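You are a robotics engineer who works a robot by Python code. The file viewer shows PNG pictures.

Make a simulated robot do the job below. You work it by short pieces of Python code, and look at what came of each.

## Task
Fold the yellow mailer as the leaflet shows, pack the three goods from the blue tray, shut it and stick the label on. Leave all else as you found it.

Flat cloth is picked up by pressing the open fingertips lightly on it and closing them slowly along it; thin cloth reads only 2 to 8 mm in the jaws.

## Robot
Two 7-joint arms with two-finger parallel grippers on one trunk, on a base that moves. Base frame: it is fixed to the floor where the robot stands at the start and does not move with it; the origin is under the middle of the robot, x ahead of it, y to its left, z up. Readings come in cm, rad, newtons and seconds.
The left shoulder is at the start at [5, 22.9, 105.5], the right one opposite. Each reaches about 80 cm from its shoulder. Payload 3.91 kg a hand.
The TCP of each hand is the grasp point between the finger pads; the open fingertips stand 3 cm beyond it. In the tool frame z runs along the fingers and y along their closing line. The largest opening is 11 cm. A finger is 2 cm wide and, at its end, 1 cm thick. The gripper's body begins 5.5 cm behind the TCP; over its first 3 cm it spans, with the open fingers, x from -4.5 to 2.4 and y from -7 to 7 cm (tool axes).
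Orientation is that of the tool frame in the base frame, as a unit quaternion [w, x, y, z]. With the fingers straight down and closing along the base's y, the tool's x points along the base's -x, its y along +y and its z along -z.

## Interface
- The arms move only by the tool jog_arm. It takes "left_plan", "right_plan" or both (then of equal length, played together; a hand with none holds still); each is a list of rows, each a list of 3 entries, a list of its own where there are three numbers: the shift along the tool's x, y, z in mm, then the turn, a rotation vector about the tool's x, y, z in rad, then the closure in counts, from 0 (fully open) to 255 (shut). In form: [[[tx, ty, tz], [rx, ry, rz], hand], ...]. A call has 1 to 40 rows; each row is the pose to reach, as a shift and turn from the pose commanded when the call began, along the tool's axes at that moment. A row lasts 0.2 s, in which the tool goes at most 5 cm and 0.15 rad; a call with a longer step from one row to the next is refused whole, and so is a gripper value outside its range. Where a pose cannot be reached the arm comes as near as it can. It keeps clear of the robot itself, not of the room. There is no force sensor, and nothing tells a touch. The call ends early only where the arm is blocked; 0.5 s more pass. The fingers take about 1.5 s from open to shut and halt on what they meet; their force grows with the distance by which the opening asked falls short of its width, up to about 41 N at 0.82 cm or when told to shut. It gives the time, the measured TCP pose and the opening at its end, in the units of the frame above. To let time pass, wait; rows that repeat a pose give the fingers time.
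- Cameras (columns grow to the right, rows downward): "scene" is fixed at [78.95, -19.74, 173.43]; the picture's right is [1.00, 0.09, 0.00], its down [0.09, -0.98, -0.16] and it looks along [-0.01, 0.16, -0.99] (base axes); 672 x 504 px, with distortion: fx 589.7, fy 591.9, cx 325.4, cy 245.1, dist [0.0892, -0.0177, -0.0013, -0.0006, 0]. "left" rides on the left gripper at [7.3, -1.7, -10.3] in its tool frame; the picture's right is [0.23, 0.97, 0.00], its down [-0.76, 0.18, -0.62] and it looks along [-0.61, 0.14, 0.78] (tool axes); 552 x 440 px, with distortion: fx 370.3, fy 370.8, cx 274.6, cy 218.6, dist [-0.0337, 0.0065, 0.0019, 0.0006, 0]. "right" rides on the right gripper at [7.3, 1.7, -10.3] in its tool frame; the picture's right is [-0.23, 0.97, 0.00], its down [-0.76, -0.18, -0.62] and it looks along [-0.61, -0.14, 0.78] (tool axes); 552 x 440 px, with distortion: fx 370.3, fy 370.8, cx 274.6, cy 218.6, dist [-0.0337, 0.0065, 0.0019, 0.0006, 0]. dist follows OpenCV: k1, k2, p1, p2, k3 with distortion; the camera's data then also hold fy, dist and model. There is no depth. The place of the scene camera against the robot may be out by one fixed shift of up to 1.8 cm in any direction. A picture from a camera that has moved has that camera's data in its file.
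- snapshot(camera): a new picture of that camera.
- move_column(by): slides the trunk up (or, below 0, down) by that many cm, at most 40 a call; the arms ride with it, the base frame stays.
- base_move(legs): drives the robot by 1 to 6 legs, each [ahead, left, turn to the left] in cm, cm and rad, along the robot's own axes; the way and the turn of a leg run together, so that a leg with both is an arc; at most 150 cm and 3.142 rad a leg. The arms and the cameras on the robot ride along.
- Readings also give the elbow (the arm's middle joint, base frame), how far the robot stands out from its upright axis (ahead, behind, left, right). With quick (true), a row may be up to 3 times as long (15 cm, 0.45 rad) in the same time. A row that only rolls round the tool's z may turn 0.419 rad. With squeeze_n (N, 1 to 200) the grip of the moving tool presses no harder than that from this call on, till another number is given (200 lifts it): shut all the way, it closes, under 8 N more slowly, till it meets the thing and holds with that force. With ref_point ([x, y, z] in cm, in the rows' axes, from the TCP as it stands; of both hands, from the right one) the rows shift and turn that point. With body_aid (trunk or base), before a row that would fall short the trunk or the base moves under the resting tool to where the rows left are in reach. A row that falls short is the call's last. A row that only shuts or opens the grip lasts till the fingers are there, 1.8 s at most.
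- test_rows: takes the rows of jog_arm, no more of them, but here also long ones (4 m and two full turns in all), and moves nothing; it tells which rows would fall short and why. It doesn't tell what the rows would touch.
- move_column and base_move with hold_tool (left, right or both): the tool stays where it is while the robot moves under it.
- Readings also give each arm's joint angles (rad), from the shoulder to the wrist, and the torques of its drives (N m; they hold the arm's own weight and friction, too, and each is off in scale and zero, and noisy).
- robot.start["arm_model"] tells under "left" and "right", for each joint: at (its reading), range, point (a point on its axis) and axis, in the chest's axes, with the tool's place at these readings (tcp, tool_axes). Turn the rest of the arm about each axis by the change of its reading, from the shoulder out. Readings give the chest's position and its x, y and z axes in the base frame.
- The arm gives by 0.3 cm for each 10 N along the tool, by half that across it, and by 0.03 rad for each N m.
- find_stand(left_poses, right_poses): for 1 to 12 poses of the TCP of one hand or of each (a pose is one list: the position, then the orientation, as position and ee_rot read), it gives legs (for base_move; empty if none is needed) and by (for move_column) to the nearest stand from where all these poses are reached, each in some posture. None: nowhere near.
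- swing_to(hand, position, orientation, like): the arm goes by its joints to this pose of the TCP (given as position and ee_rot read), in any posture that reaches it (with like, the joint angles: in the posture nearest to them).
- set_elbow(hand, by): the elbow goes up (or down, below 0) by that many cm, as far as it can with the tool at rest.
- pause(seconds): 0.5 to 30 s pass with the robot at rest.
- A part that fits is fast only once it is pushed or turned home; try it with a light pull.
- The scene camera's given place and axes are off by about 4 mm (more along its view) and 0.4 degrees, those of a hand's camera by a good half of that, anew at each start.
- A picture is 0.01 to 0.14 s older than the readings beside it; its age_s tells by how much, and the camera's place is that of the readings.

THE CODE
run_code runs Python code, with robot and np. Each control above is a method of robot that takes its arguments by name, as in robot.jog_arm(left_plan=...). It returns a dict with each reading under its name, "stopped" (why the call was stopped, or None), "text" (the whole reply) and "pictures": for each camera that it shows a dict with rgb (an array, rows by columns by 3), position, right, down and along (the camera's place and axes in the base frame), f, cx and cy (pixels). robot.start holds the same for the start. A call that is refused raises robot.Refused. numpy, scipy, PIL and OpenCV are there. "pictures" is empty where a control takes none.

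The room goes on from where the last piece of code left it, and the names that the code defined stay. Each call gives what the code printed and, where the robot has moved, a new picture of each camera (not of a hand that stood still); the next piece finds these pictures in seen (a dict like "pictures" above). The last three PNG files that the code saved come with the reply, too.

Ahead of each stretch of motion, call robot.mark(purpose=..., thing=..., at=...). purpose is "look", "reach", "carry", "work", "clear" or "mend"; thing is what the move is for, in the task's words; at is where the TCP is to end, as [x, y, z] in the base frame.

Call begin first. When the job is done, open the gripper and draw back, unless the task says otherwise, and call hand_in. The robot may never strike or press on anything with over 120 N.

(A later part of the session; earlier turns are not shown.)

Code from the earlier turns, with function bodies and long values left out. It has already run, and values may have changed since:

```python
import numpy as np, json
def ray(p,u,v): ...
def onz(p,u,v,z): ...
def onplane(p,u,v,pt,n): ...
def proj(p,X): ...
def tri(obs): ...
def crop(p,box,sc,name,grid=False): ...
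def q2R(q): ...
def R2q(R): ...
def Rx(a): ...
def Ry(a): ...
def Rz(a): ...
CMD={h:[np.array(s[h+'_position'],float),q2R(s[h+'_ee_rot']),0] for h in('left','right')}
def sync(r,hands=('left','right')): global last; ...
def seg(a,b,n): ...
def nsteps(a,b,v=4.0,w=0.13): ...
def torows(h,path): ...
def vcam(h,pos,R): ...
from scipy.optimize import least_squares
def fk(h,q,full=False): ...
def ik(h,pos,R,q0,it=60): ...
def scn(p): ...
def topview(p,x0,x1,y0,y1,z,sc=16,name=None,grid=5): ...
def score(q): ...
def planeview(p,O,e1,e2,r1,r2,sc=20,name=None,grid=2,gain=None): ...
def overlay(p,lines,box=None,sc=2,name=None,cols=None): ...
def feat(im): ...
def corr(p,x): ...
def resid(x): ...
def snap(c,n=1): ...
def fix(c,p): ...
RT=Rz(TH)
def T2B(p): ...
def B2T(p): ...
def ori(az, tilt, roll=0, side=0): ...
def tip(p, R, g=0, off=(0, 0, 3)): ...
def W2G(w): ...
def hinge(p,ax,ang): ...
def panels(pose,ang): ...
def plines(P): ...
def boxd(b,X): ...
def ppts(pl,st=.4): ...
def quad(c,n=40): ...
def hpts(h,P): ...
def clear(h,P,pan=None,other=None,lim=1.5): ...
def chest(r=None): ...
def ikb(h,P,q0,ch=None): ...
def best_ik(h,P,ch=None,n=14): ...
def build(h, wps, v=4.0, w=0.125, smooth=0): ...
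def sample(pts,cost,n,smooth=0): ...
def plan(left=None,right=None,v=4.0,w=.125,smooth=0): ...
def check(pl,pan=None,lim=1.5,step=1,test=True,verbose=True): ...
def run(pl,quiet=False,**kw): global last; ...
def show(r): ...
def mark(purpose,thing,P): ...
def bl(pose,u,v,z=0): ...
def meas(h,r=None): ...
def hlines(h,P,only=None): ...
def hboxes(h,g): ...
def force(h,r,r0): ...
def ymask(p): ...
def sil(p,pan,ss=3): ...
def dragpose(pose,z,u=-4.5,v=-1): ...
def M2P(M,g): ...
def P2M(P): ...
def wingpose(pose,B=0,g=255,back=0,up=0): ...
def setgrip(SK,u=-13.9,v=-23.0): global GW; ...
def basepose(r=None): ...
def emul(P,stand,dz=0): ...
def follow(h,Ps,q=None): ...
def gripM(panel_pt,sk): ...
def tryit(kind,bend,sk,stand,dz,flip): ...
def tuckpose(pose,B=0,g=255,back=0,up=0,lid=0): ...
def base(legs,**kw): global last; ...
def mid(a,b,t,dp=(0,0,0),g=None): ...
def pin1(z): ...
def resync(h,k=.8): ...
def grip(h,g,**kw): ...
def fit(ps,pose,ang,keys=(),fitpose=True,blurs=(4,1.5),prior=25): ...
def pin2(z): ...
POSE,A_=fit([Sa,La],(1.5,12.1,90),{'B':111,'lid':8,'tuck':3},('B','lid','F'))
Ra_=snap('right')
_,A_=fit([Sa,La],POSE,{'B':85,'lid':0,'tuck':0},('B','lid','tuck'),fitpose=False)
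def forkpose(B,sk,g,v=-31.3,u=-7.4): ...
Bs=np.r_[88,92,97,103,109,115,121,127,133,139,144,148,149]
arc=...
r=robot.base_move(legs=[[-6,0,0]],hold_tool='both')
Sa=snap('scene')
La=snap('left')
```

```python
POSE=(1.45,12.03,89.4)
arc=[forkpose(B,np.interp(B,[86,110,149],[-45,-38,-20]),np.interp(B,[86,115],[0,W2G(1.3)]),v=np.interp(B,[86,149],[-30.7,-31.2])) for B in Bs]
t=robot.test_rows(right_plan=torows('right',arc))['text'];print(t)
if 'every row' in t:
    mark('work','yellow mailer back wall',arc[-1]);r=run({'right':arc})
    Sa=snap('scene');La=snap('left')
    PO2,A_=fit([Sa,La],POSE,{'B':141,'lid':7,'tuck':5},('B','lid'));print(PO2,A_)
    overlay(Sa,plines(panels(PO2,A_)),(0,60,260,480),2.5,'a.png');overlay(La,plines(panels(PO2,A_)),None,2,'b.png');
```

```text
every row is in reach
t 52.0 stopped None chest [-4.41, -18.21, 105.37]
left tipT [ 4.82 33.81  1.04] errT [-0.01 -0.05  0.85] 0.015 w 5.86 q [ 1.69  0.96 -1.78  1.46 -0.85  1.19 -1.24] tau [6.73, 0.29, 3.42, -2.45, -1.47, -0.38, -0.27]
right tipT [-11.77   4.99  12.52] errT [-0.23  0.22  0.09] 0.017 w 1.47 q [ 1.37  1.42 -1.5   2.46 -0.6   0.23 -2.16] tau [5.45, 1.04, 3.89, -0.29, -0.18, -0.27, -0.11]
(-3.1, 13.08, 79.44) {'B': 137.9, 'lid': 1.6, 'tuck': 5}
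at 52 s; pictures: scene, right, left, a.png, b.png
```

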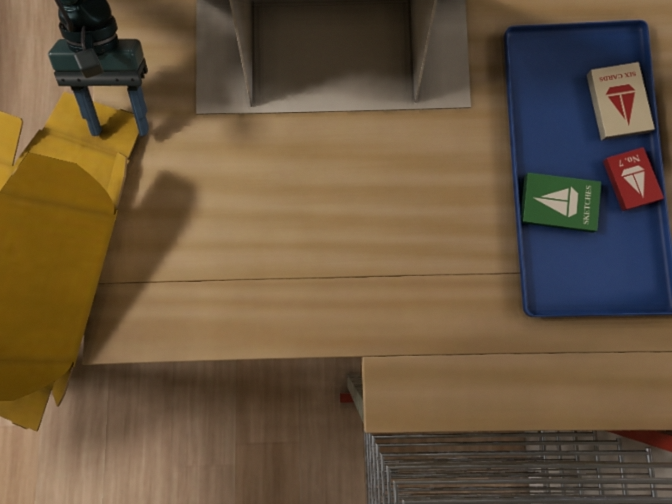

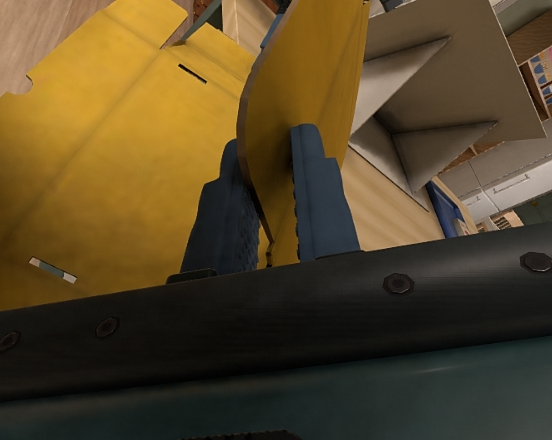

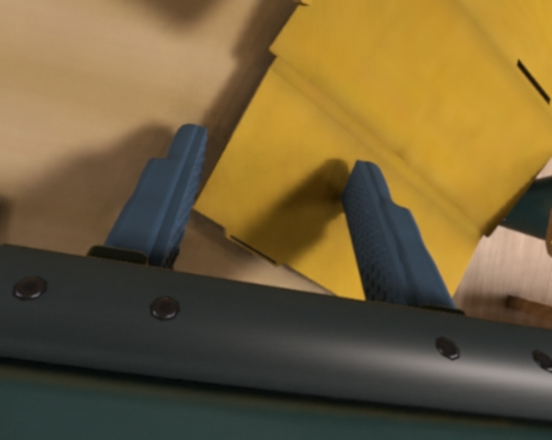

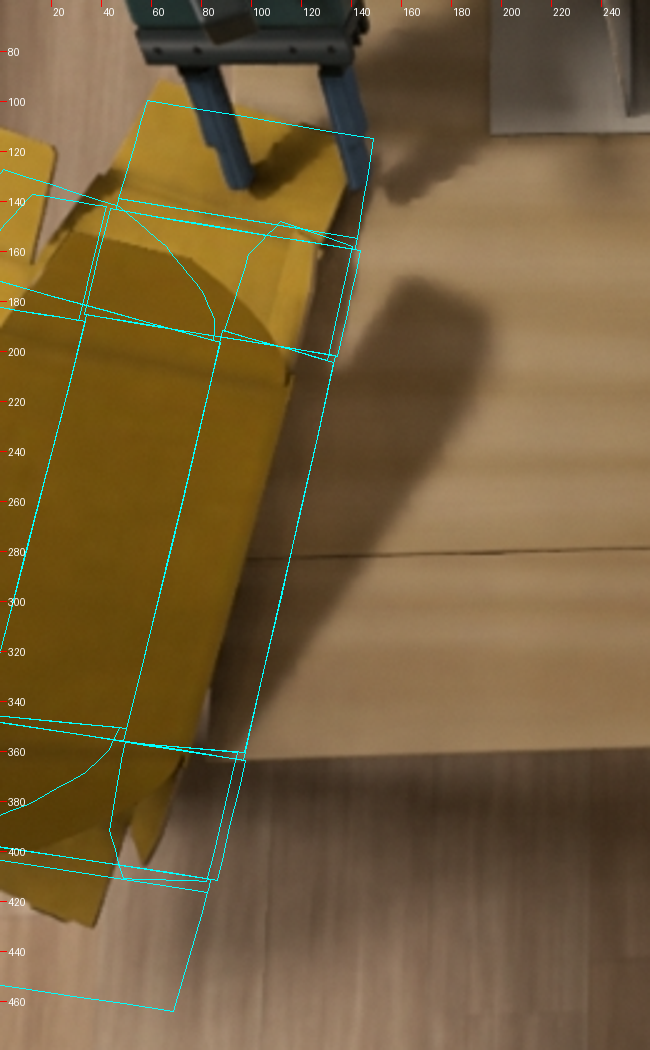

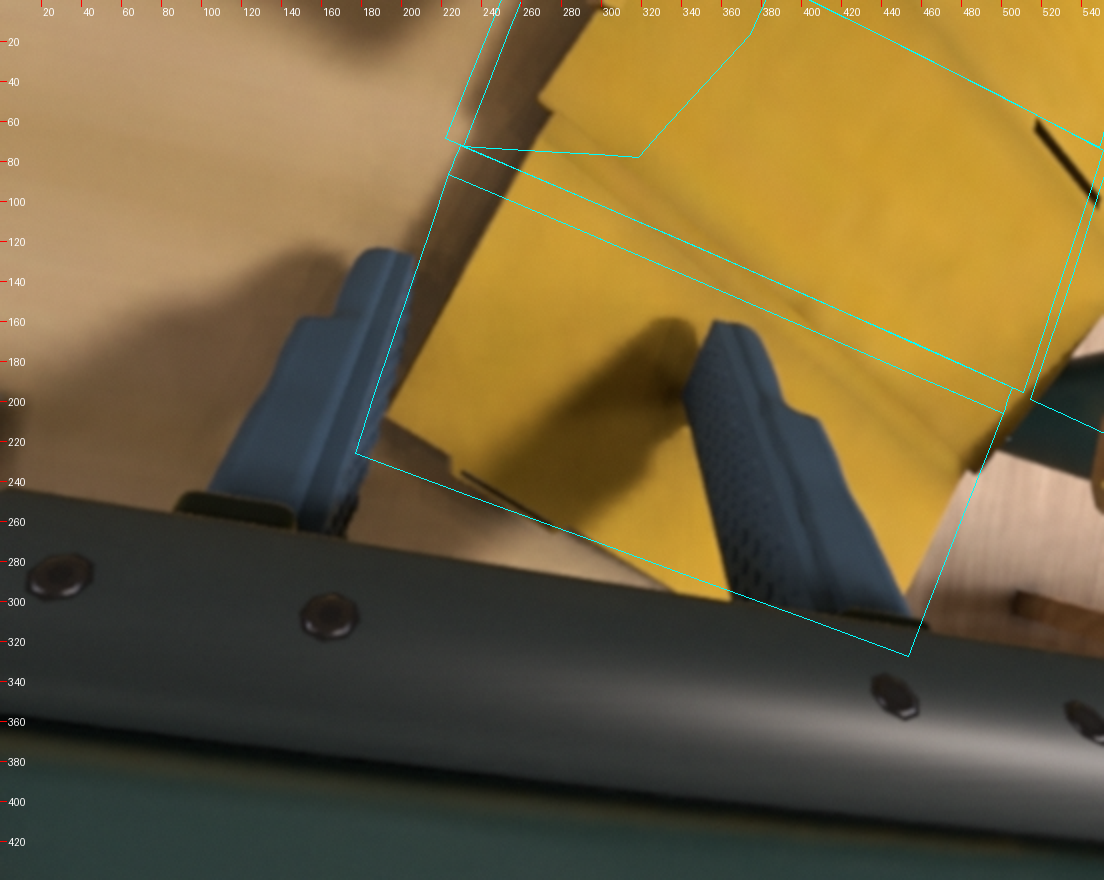

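```python
Sa=snap('scene',3);La=snap('left',3);Ra_=snap('right',3)
crop(Sa,(0,60,220,460),3,'a.png',True);crop(Ra_,(0,0,552,320),3,'b.png',True);crop(La,(140,0,552,320),3,'c.png',True)
```

```text
at 52 s; pictures: a.png, b.png, c.png
```

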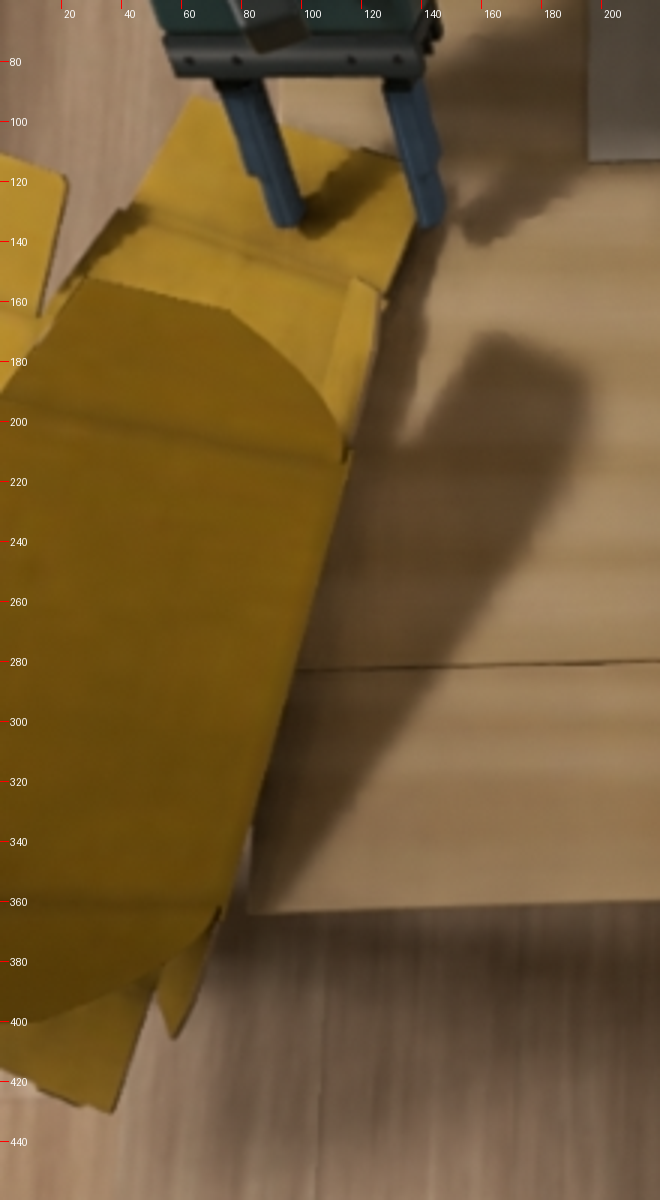

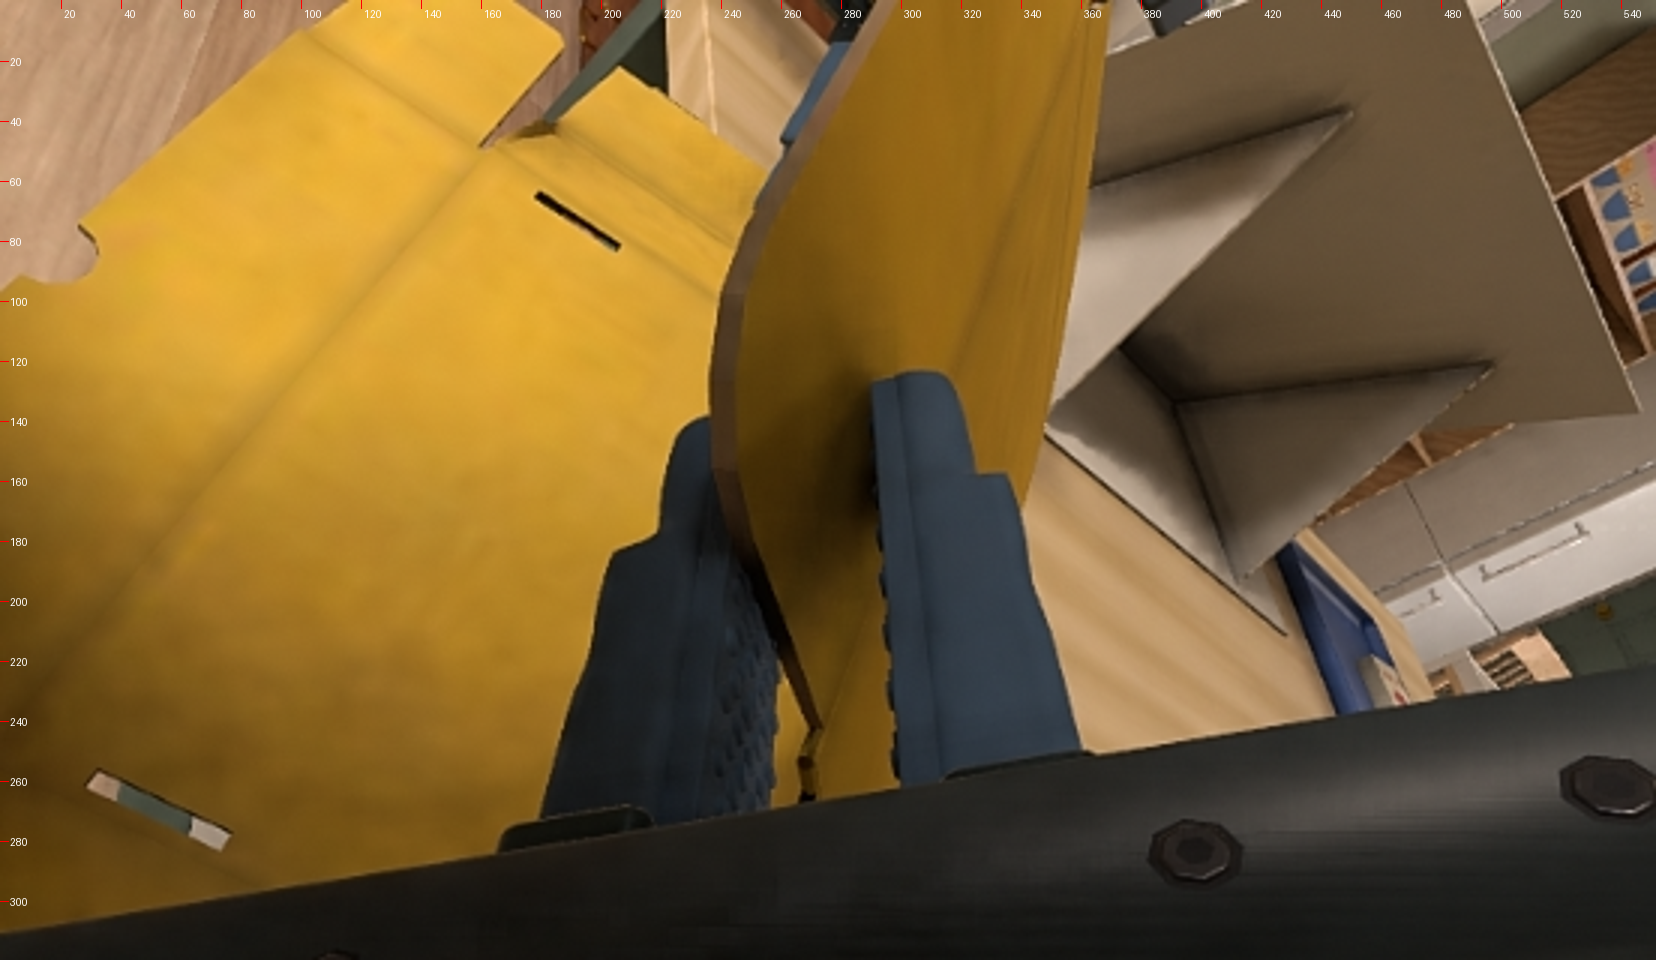

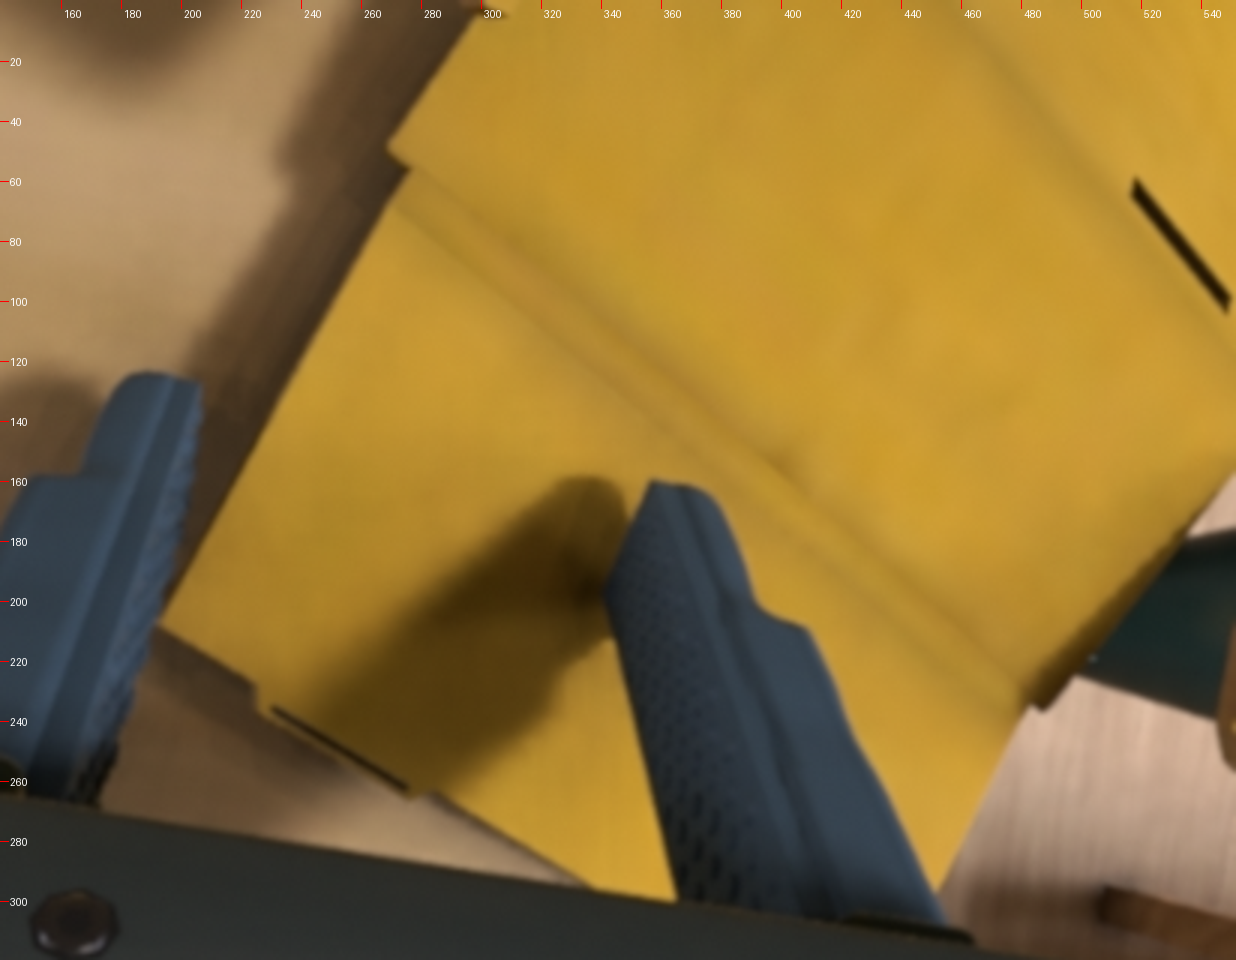

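```python
def poseM(x):
    M=np.eye(4);M[:3,:3]=(RT*Rz(x[2])*Rx(x[4])*Ry(x[5])).as_matrix();M[:3,3]=T2B([x[0],x[1],x[3]]);return M
def fitpts(obs,x0,ang,keys,free=(0,1,2,3,4,5),prior=40,verbose=True):
    x0=np.array(list(x0)+[0]*(6-len(x0)),float);free=list(free)
    def un(z):
        x=x0.copy();x[free]=z[:len(free)];a=dict(ang);a.update(dict(zip(keys,z[len(free):])));return x,a
    z0=np.r_[x0[free],[ang.get(k,0) for k in keys]]
    def res(z):
        x,a=un(z);P=panels(poseM(x),a)
        return np.r_[np.concatenate([proj(p,(P[k][0]@[uv[0],uv[1],uv[2] if len(uv)>2 else 0,1])[:3])[0]-px for p,k,uv,px in obs]),(z-z0)[len(free):]/prior]
    so=least_squares(res,z0,loss='soft_l1',f_scale=1.5);x,a=un(so.x)
    if verbose:print(x.round(2),{k:round(float(v),1) for k,v in a.items()},'\nres',np.linalg.norm(so.fun[:2*len(obs)].reshape(-1,2),axis=1).round(1))
    return x,a
obs=[(Sa,'iL',(25.6,6.9),(64,91.5)),(Sa,'oL',(18.55,7.55),(39.5,129)),(Sa,'oL',(18.55,-7.55),(127,160)),(Sa,'eFL',(18.65,7.8),(22,118.5)),(Sa,'eFL',(11.7,7.7),(12,165)),
(Sa,'wL',(16.55,-26),(28,152)),(Sa,'wL',(16.55,-20.5),(76,162.5)),(Sa,'wL',(10.85,-14.3),(114,213)),(Sa,'iR',(-25.6,-6.9),(37,430)),(Sa,'wR',(-10.85,-14.3),(73,362)),
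(Ra_,'F',(0,14),(16,83)),(Ra_,'F',(11.55,14),(100,9)),(Ra_,'base',(11.7,7.6),(160,48)),(Ra_,'eFL',(18.65,7.8),(187,13)),(Ra_,'iL',(25.6,6.9),(206,22)),
(Ra_,'base',(11.3,5.5),(178.5,64)),(Ra_,'base',(11.3,2.4),(205.5,82)),(Ra_,'base',(-11.3,5.5),(30,258.5)),(Ra_,'base',(-11.3,2.4),(75.5,280)),(Ra_,'tuck',(-10.3,-28.5,-.3),(273,242)),(Ra_,'tuck',(-8.2,-34.55,-.3),(247,97)),
(La,'oL',(18.55,-7.55),(268.5,48.5)),(La,'iL',(25.6,-6.9),(192,207)),(La,'oL',(18.55,7.55),(487,236.5)),(La,'base',(11.3,2.4),(517.5,61)),(La,'base',(11.3,5.5),(549,101))]
X6,A_=fitpts(obs,(-6,14,70,-2,-20,0),{'B':80,'lid':50},('B','lid','tuck','F','oL','sL','iL','oR'))
pn=panels(poseM(X6),A_)
overlay(Sa,plines(pn),(0,60,260,480),2.5,'a.png');overlay(La,plines(pn),None,2,'b.png');overlay(Ra_,plines(pn),None,2,'c.png');
for k in('base','B','lid','tuck','F','iL','iR','oR'):print(k,[B2T(x).round(1).tolist() for x in plines({k:pn[k]})[0][:4]])
```

```text
[ -7.04  15.18  68.53  -2.   -13.94 -16.01] {'B': 31.8, 'lid': 94.0, 'tuck': 8.4, 'F': -2.0, 'oL': -27.9, 'sL': -14.1, 'iL': 33.5, 'oR': 3.1} 
res [ 2.8  8.7  0.7 10.3 10.6  0.9  0.3  1.9  9.5  6.   0.3  0.5  2.3  4.2
  1.5  1.9  1.9  1.2  1.3 13.1  2.4  1.9  0.2  0.7  2.1  2.1]
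base [[-3.8, 1.6, -3.4], [3.1, 23.5, 3.0], [-10.3, 28.8, -0.6], [-17.2, 6.8, -7.0]]
B [[-3.7, 1.9, -3.3], [3.0, 23.2, 2.9], [6.9, 20.6, 7.4], [0.2, -0.6, 1.3]]
lid [[0.4, 0.0, 1.4], [6.7, 20.0, 7.3], [-4.7, 20.9, 16.2], [-11.0, 1.0, 10.4]]
tuck [[-10.8, 1.5, 10.5], [-4.9, 20.4, 16.1], [-8.2, 20.9, 18.0], [-9.7, 20.6, 18.6]]
F [[-17.1, 7.2, -6.9], [-10.4, 28.4, -0.7], [-16.3, 30.8, -2.5], [-23.0, 9.6, -8.7]]
iL [[5.9, 30.1, 1.3], [7.7, 36.1, 2.1], [-4.7, 41.0, -1.3], [-7.1, 35.2, -2.2]]
iR [[-6.2, -5.1, -5.0], [-8.5, -10.9, -6.5], [-20.9, -6.0, -9.8], [-19.2, -0.0, -8.5]]
oR [[-3.7, 1.5, -3.4], [-5.7, -4.6, -4.8], [-19.3, 0.8, -8.4], [-17.3, 6.9, -7.0]]
at 52 s; pictures: a.png, b.png, c.png
```

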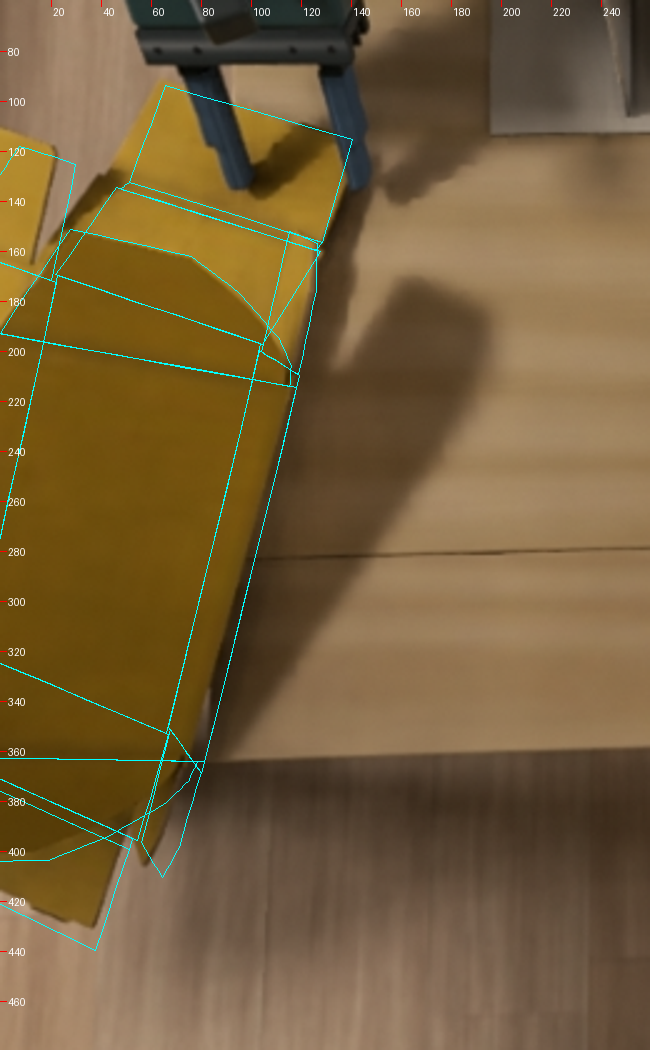

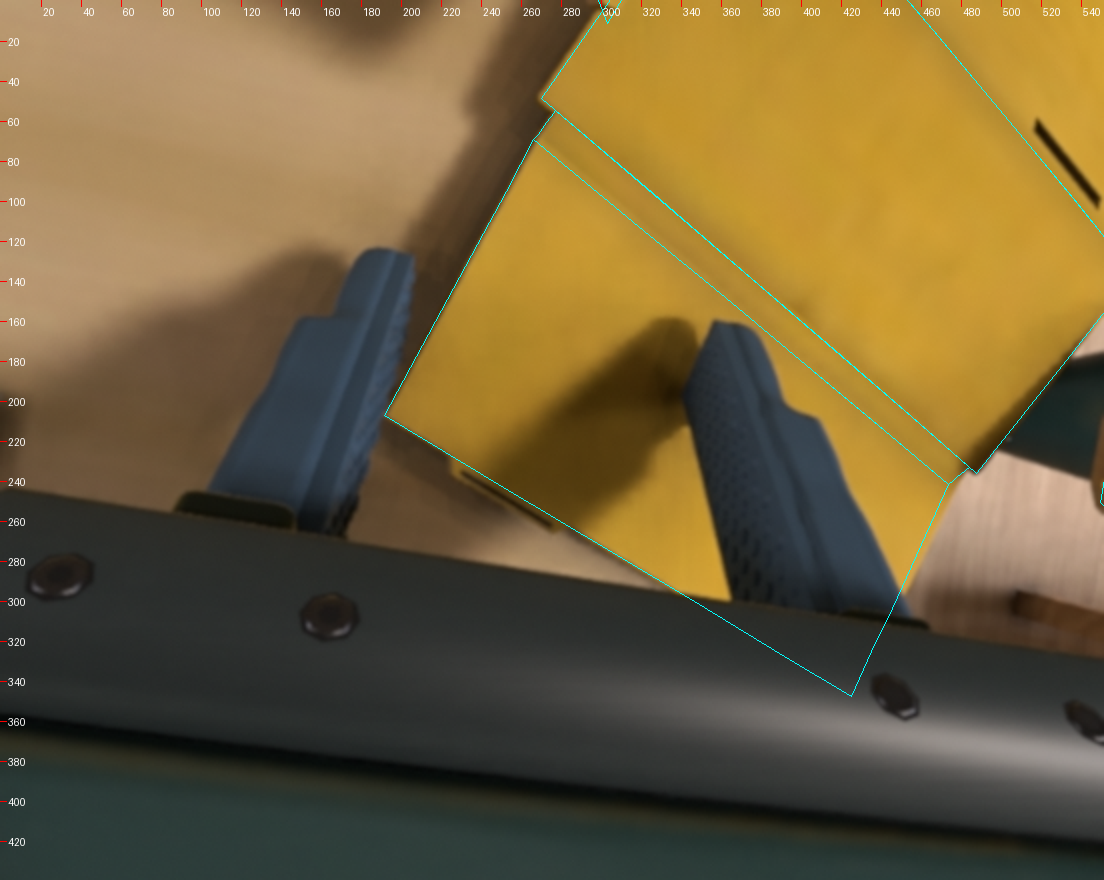

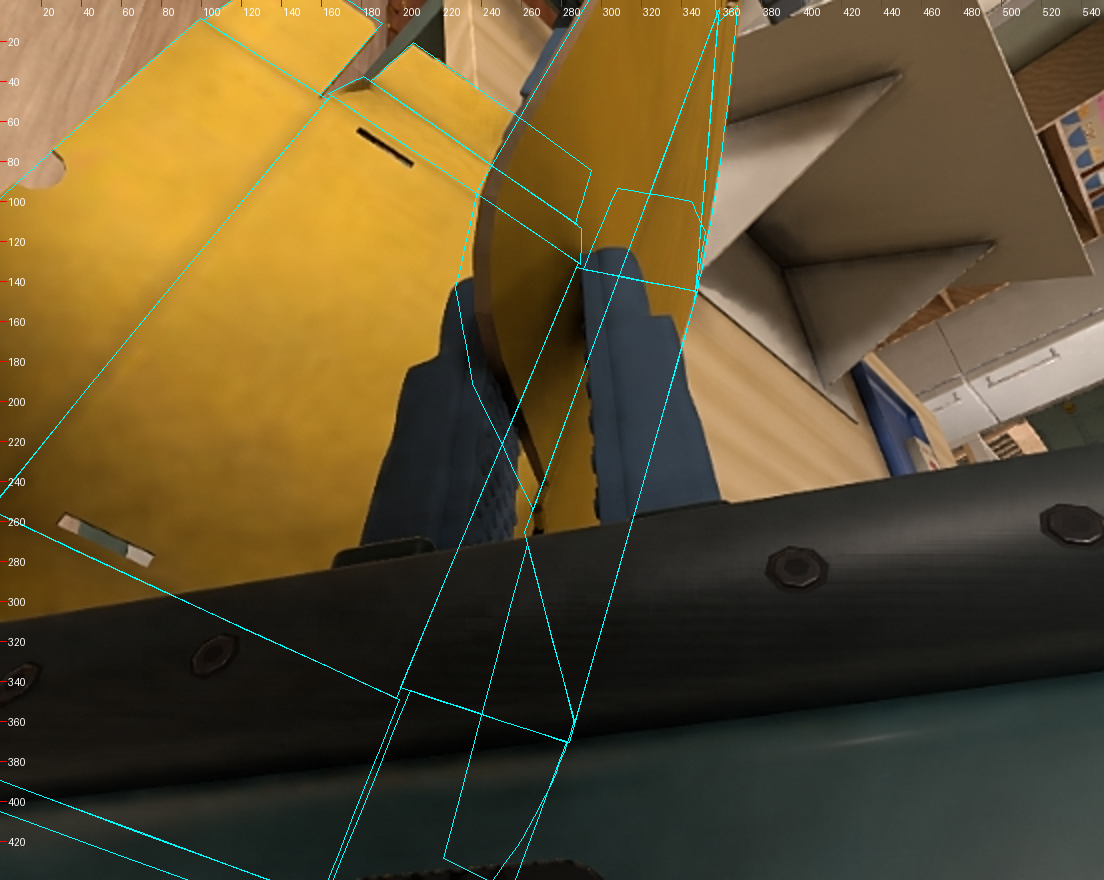

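```python
def multifit(obs,x0,ang,keys,n=25,sx=(3,3,6,3,10,10),sa=25,free=(0,1,2,3,4,5)):
    rn=np.random.default_rng(2);out=[]
    for i in range(n):
        a=dict(ang);a.update({k:ang.get(k,0)+rn.normal(0,sa)*(i>0) for k in keys})
        x=np.array(list(x0)+[0]*(6-len(x0)),float);x[list(free)]+=(rn.normal(0,1,6)*sx)[list(free)]*(i>0)
        x,a=fitpts(obs,x,a,keys,free,prior=200,verbose=False);P=panels(poseM(x),a)
        e=np.array([np.linalg.norm(proj(p,(P[k][0]@[uv[0],uv[1],uv[2] if len(uv)>2 else 0,1])[:3])[0]-px) for p,k,uv,px in obs]);out.append((e.mean(),x,a,e))
    out.sort(key=lambda o:o[0])
    for o in out[:3]:print(round(o[0],2),o[1].round(1),{k:round(float(v)) for k,v in o[2].items()})
    print(out[0][3].round(1));return out[0][1],out[0][2]
X6,A_=multifit(obs,(-6,14,70,-4,-15,0),{'B':70,'lid':50,'oL':30,'sL':-15,'iL':-15},('B','lid','tuck','F','oL','sL','iL','oR','wL'),n=14)
pn=panels(poseM(X6),A_)
overlay(Sa,plines(pn),(0,60,260,480),2.5,'a.png');overlay(La,plines(pn),None,2,'b.png');overlay(Ra_,plines(pn),None,2,'c.png');
for k in('base','B','lid','tuck','F','iL','iR','oR'):print(k,[B2T(x).round(1).tolist() for x in plines({k:pn[k]})[0][:4]])
```

```text
3.42 [ -7.   15.2  68.5  -2.  -14.  -16.1] {'B': 32, 'lid': 94, 'oL': -28, 'sL': 49, 'iL': -36, 'tuck': 8, 'F': -2, 'oR': 3, 'wL': -4}
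3.42 [ -7.   15.2  68.5  -2.  -14.  -16.1] {'B': 32, 'lid': 94, 'oL': -28, 'sL': 49, 'iL': -36, 'tuck': 8, 'F': -2, 'oR': 3, 'wL': -4}
3.42 [ -7.   15.2  68.5  -2.  -14.  -16.1] {'B': 32, 'lid': 94, 'oL': -28, 'sL': -17, 'iL': 36, 'tuck': 8, 'F': -2, 'oR': 3, 'wL': -4}
[ 2.9  8.7  0.7 10.2 10.6  0.4  0.4  1.5  9.5  5.8  0.4  0.5  2.3  4.3
  1.3  1.9  1.9  1.2  1.2 12.8  3.2  2.   0.2  0.7  2.2  2.3]
base [[-3.8, 1.6, -3.4], [3.1, 23.5, 3.0], [-10.3, 28.8, -0.6], [-17.2, 6.8, -7.0]]
B [[-3.7, 2.0, -3.3], [3.0, 23.2, 2.9], [6.9, 20.6, 7.5], [0.2, -0.6, 1.3]]
lid [[0.4, 0.0, 1.5], [6.7, 20.0, 7.3], [-4.7, 20.9, 16.2], [-11.0, 1.0, 10.4]]
tuck [[-10.9, 1.5, 10.6], [-4.9, 20.4, 16.1], [-8.2, 20.9, 18.0], [-9.7, 20.6, 18.6]]
F [[-17.1, 7.2, -6.9], [-10.4, 28.4, -0.7], [-16.3, 30.8, -2.5], [-22.9, 9.6, -8.7]]
iL [[5.7, 30.1, 2.0], [7.7, 36.1, 2.1], [-4.7, 41.0, -1.3], [-7.3, 35.2, -1.4]]
iR [[-6.2, -5.1, -5.0], [-8.5, -10.9, -6.5], [-20.9, -6.0, -9.8], [-19.2, -0.0, -8.5]]
oR [[-3.7, 1.5, -3.4], [-5.7, -4.6, -4.8], [-19.3, 0.8, -8.5], [-17.3, 6.9, -7.0]]
at 52 s; pictures: a.png, b.png, c.png
```

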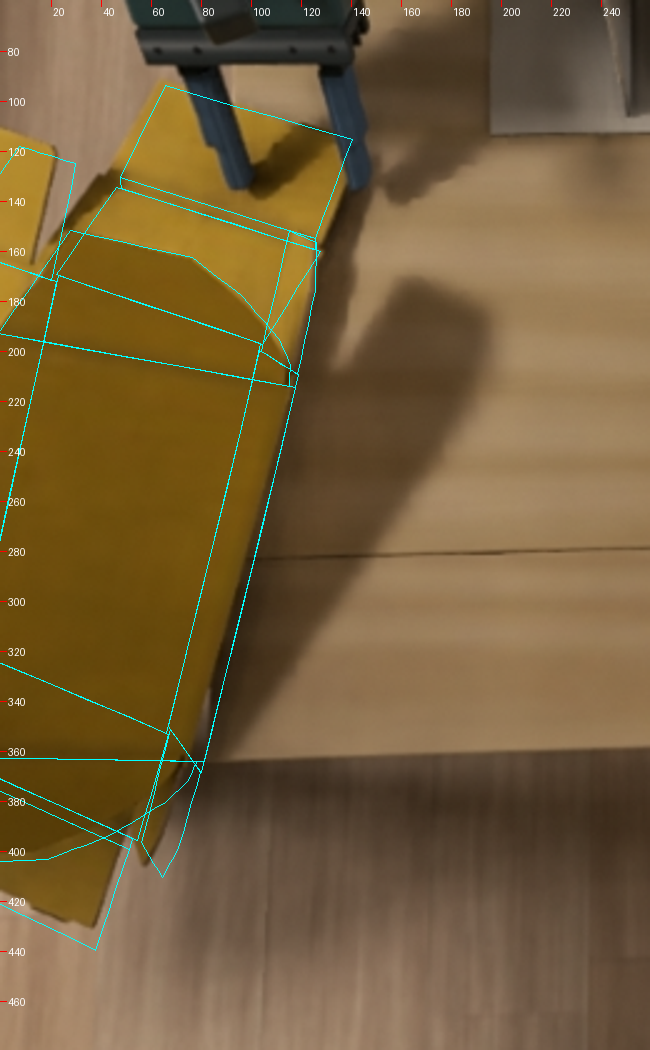

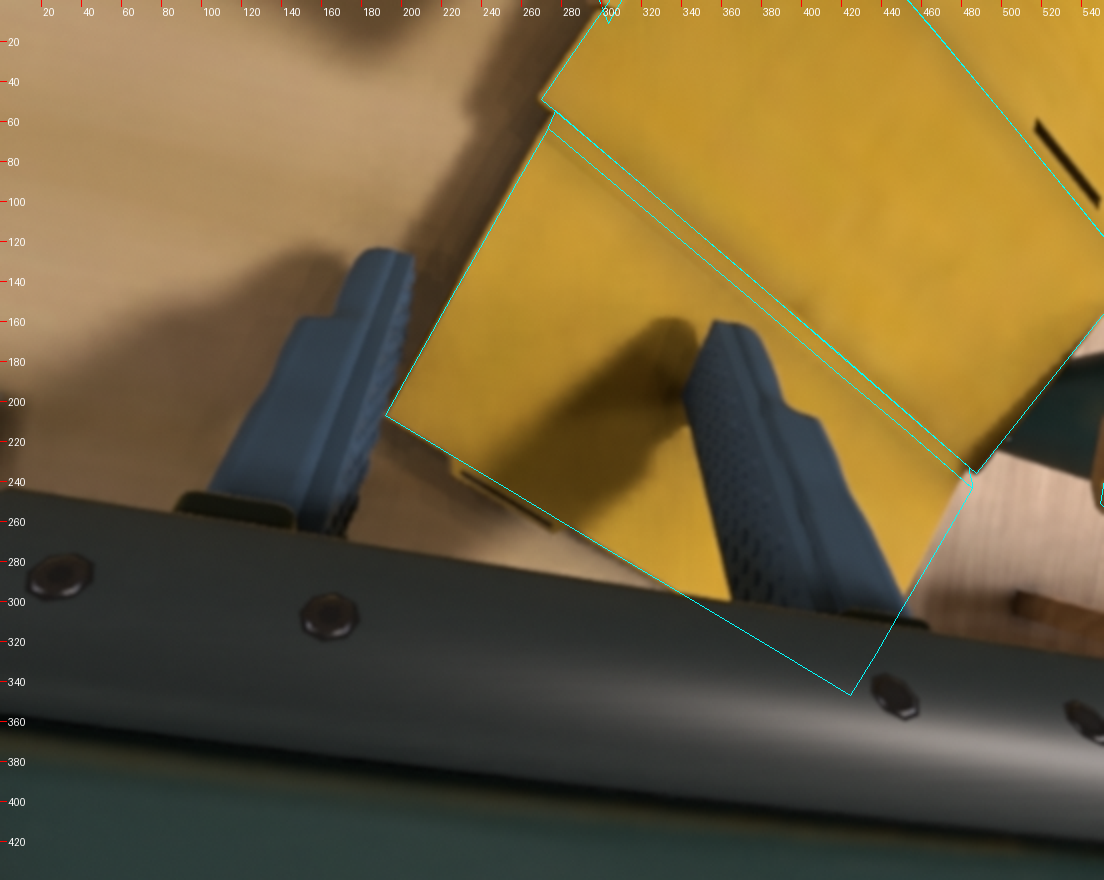

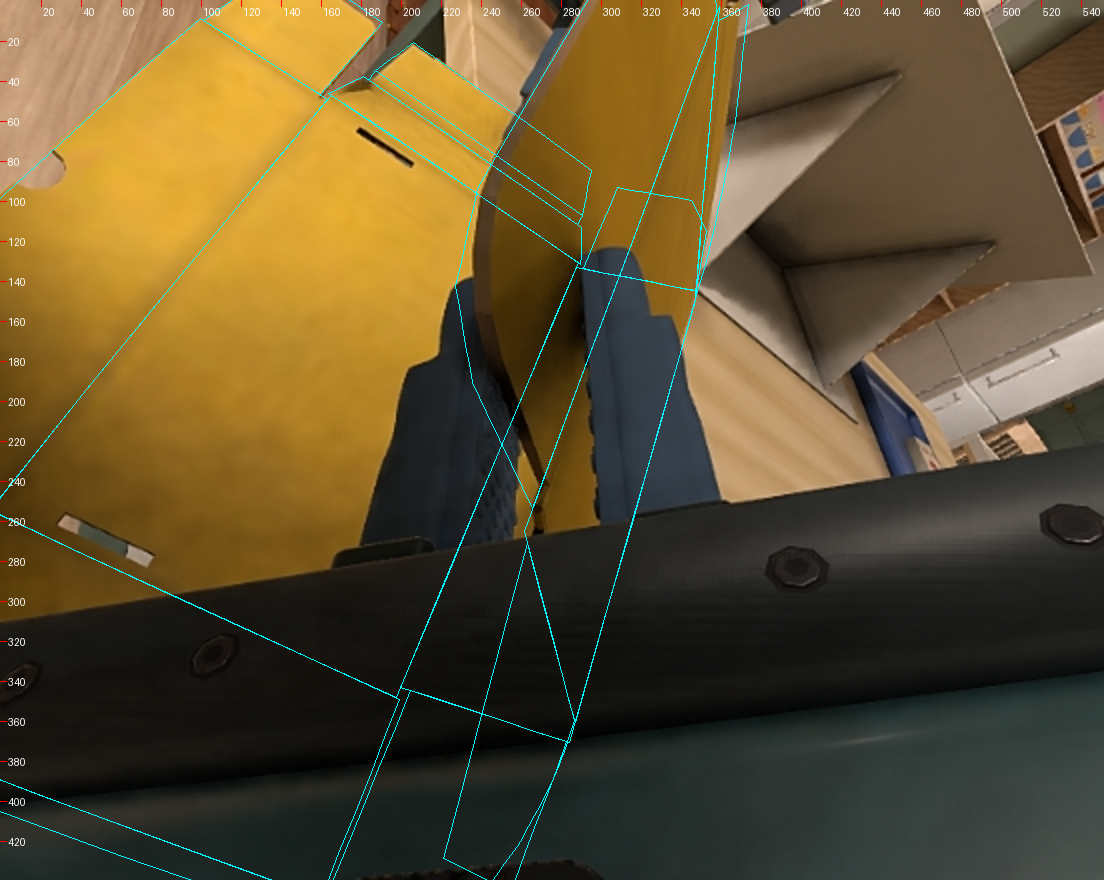

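```python
mark('mend','yellow mailer',CMD['right']);r=grip('right',255,squeeze_n=200);show(r)
```

```text
t 52.9 stopped None chest [-4.44, -18.19, 105.38]
left tipT [ 4.69 33.68  1.25] errT [-0.11 -0.18  1.06] 0.019 w 5.87 q [ 1.69  0.96 -1.78  1.46 -0.85  1.2  -1.24] tau [6.11, 0.27, 3.52, -2.64, -1.99, -0.55, -0.48]
right tipT [-11.58   5.17  12.73] errT [-0.08  0.41  0.26] 0.036 w 1.16 q [ 1.37  1.41 -1.5   2.47 -0.61  0.2  -2.15] tau [5.61, 0.92, 2.76, -0.03, -0.52, 0.38, -0.24]
at 53 s; pictures: scene, right
```

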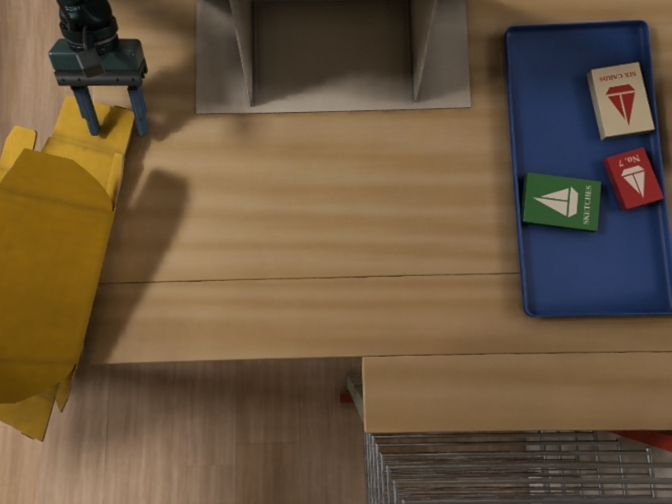

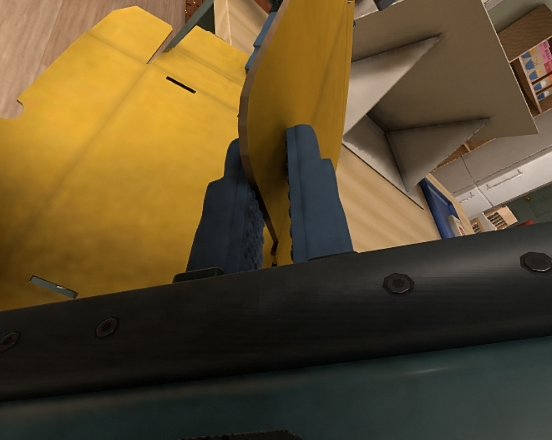

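```python
Lc=CMD['left'];Pl=(Lc[0]+RT.apply([0,3,8]),Lc[1],Lc[2])
mark('mend','yellow mailer',Pl)
r=run(plan(left=[(Lc[0]+[0,0,2.5],Lc[1],Lc[2],.6),Pl+(2,)]))
```

```text
t 55.0 stopped None chest [-4.26, -18.04, 105.77]
left tipT [ 4.92 36.88  8.41] errT [ 0.08 -0.    0.24] 0.006 w 5.83 q [ 1.8   0.99 -1.72  1.4  -0.84  1.38 -1.21] tau [9.02, -2.51, 8.61, -0.98, 0.74, -0.06, 0.0]
right tipT [-11.62   4.94  12.37] errT [-0.08  0.17 -0.02] 0.005 w 0.34 q [ 1.37  1.42 -1.51  2.46 -0.62  0.24 -2.16] tau [6.27, 0.3, 3.47, 0.36, 0.04, -0.36, 0.2]
at 55 s; pictures: scene, right, left
```

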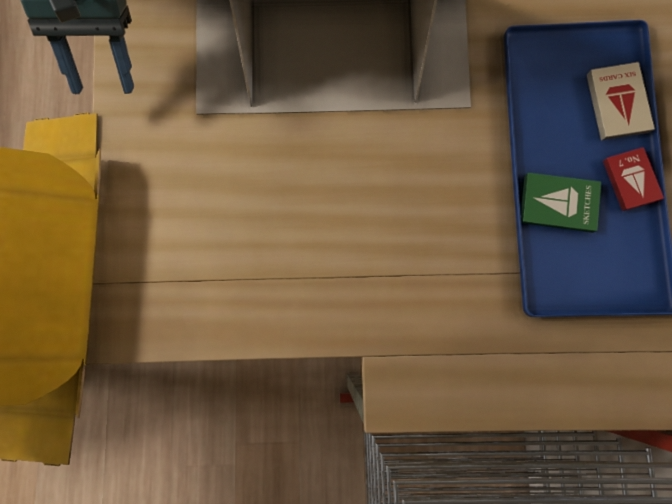

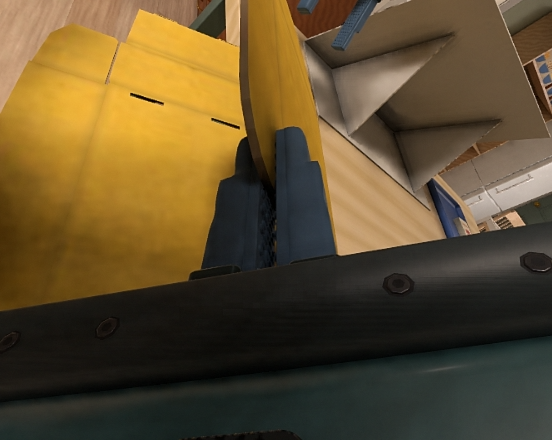

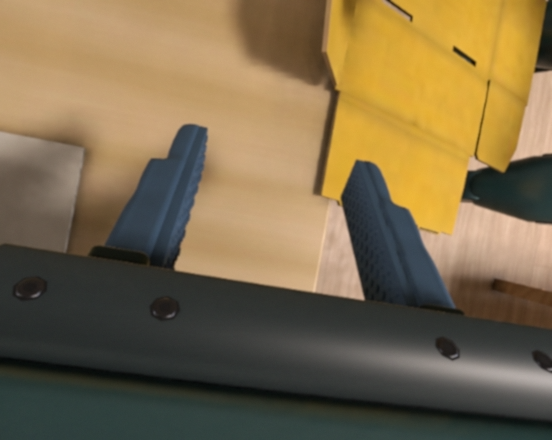

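```python
Sa=snap('scene',3);La=snap('left',3);Ra_=snap('right',3)
crop(Sa,(0,90,140,480),3,'a.png',True);crop(Ra_,(0,0,400,320),3,'b.png',True);crop(La,(290,0,552,260),4,'c.png',True)
```

```text
at 55 s; pictures: a.png, b.png, c.png
```

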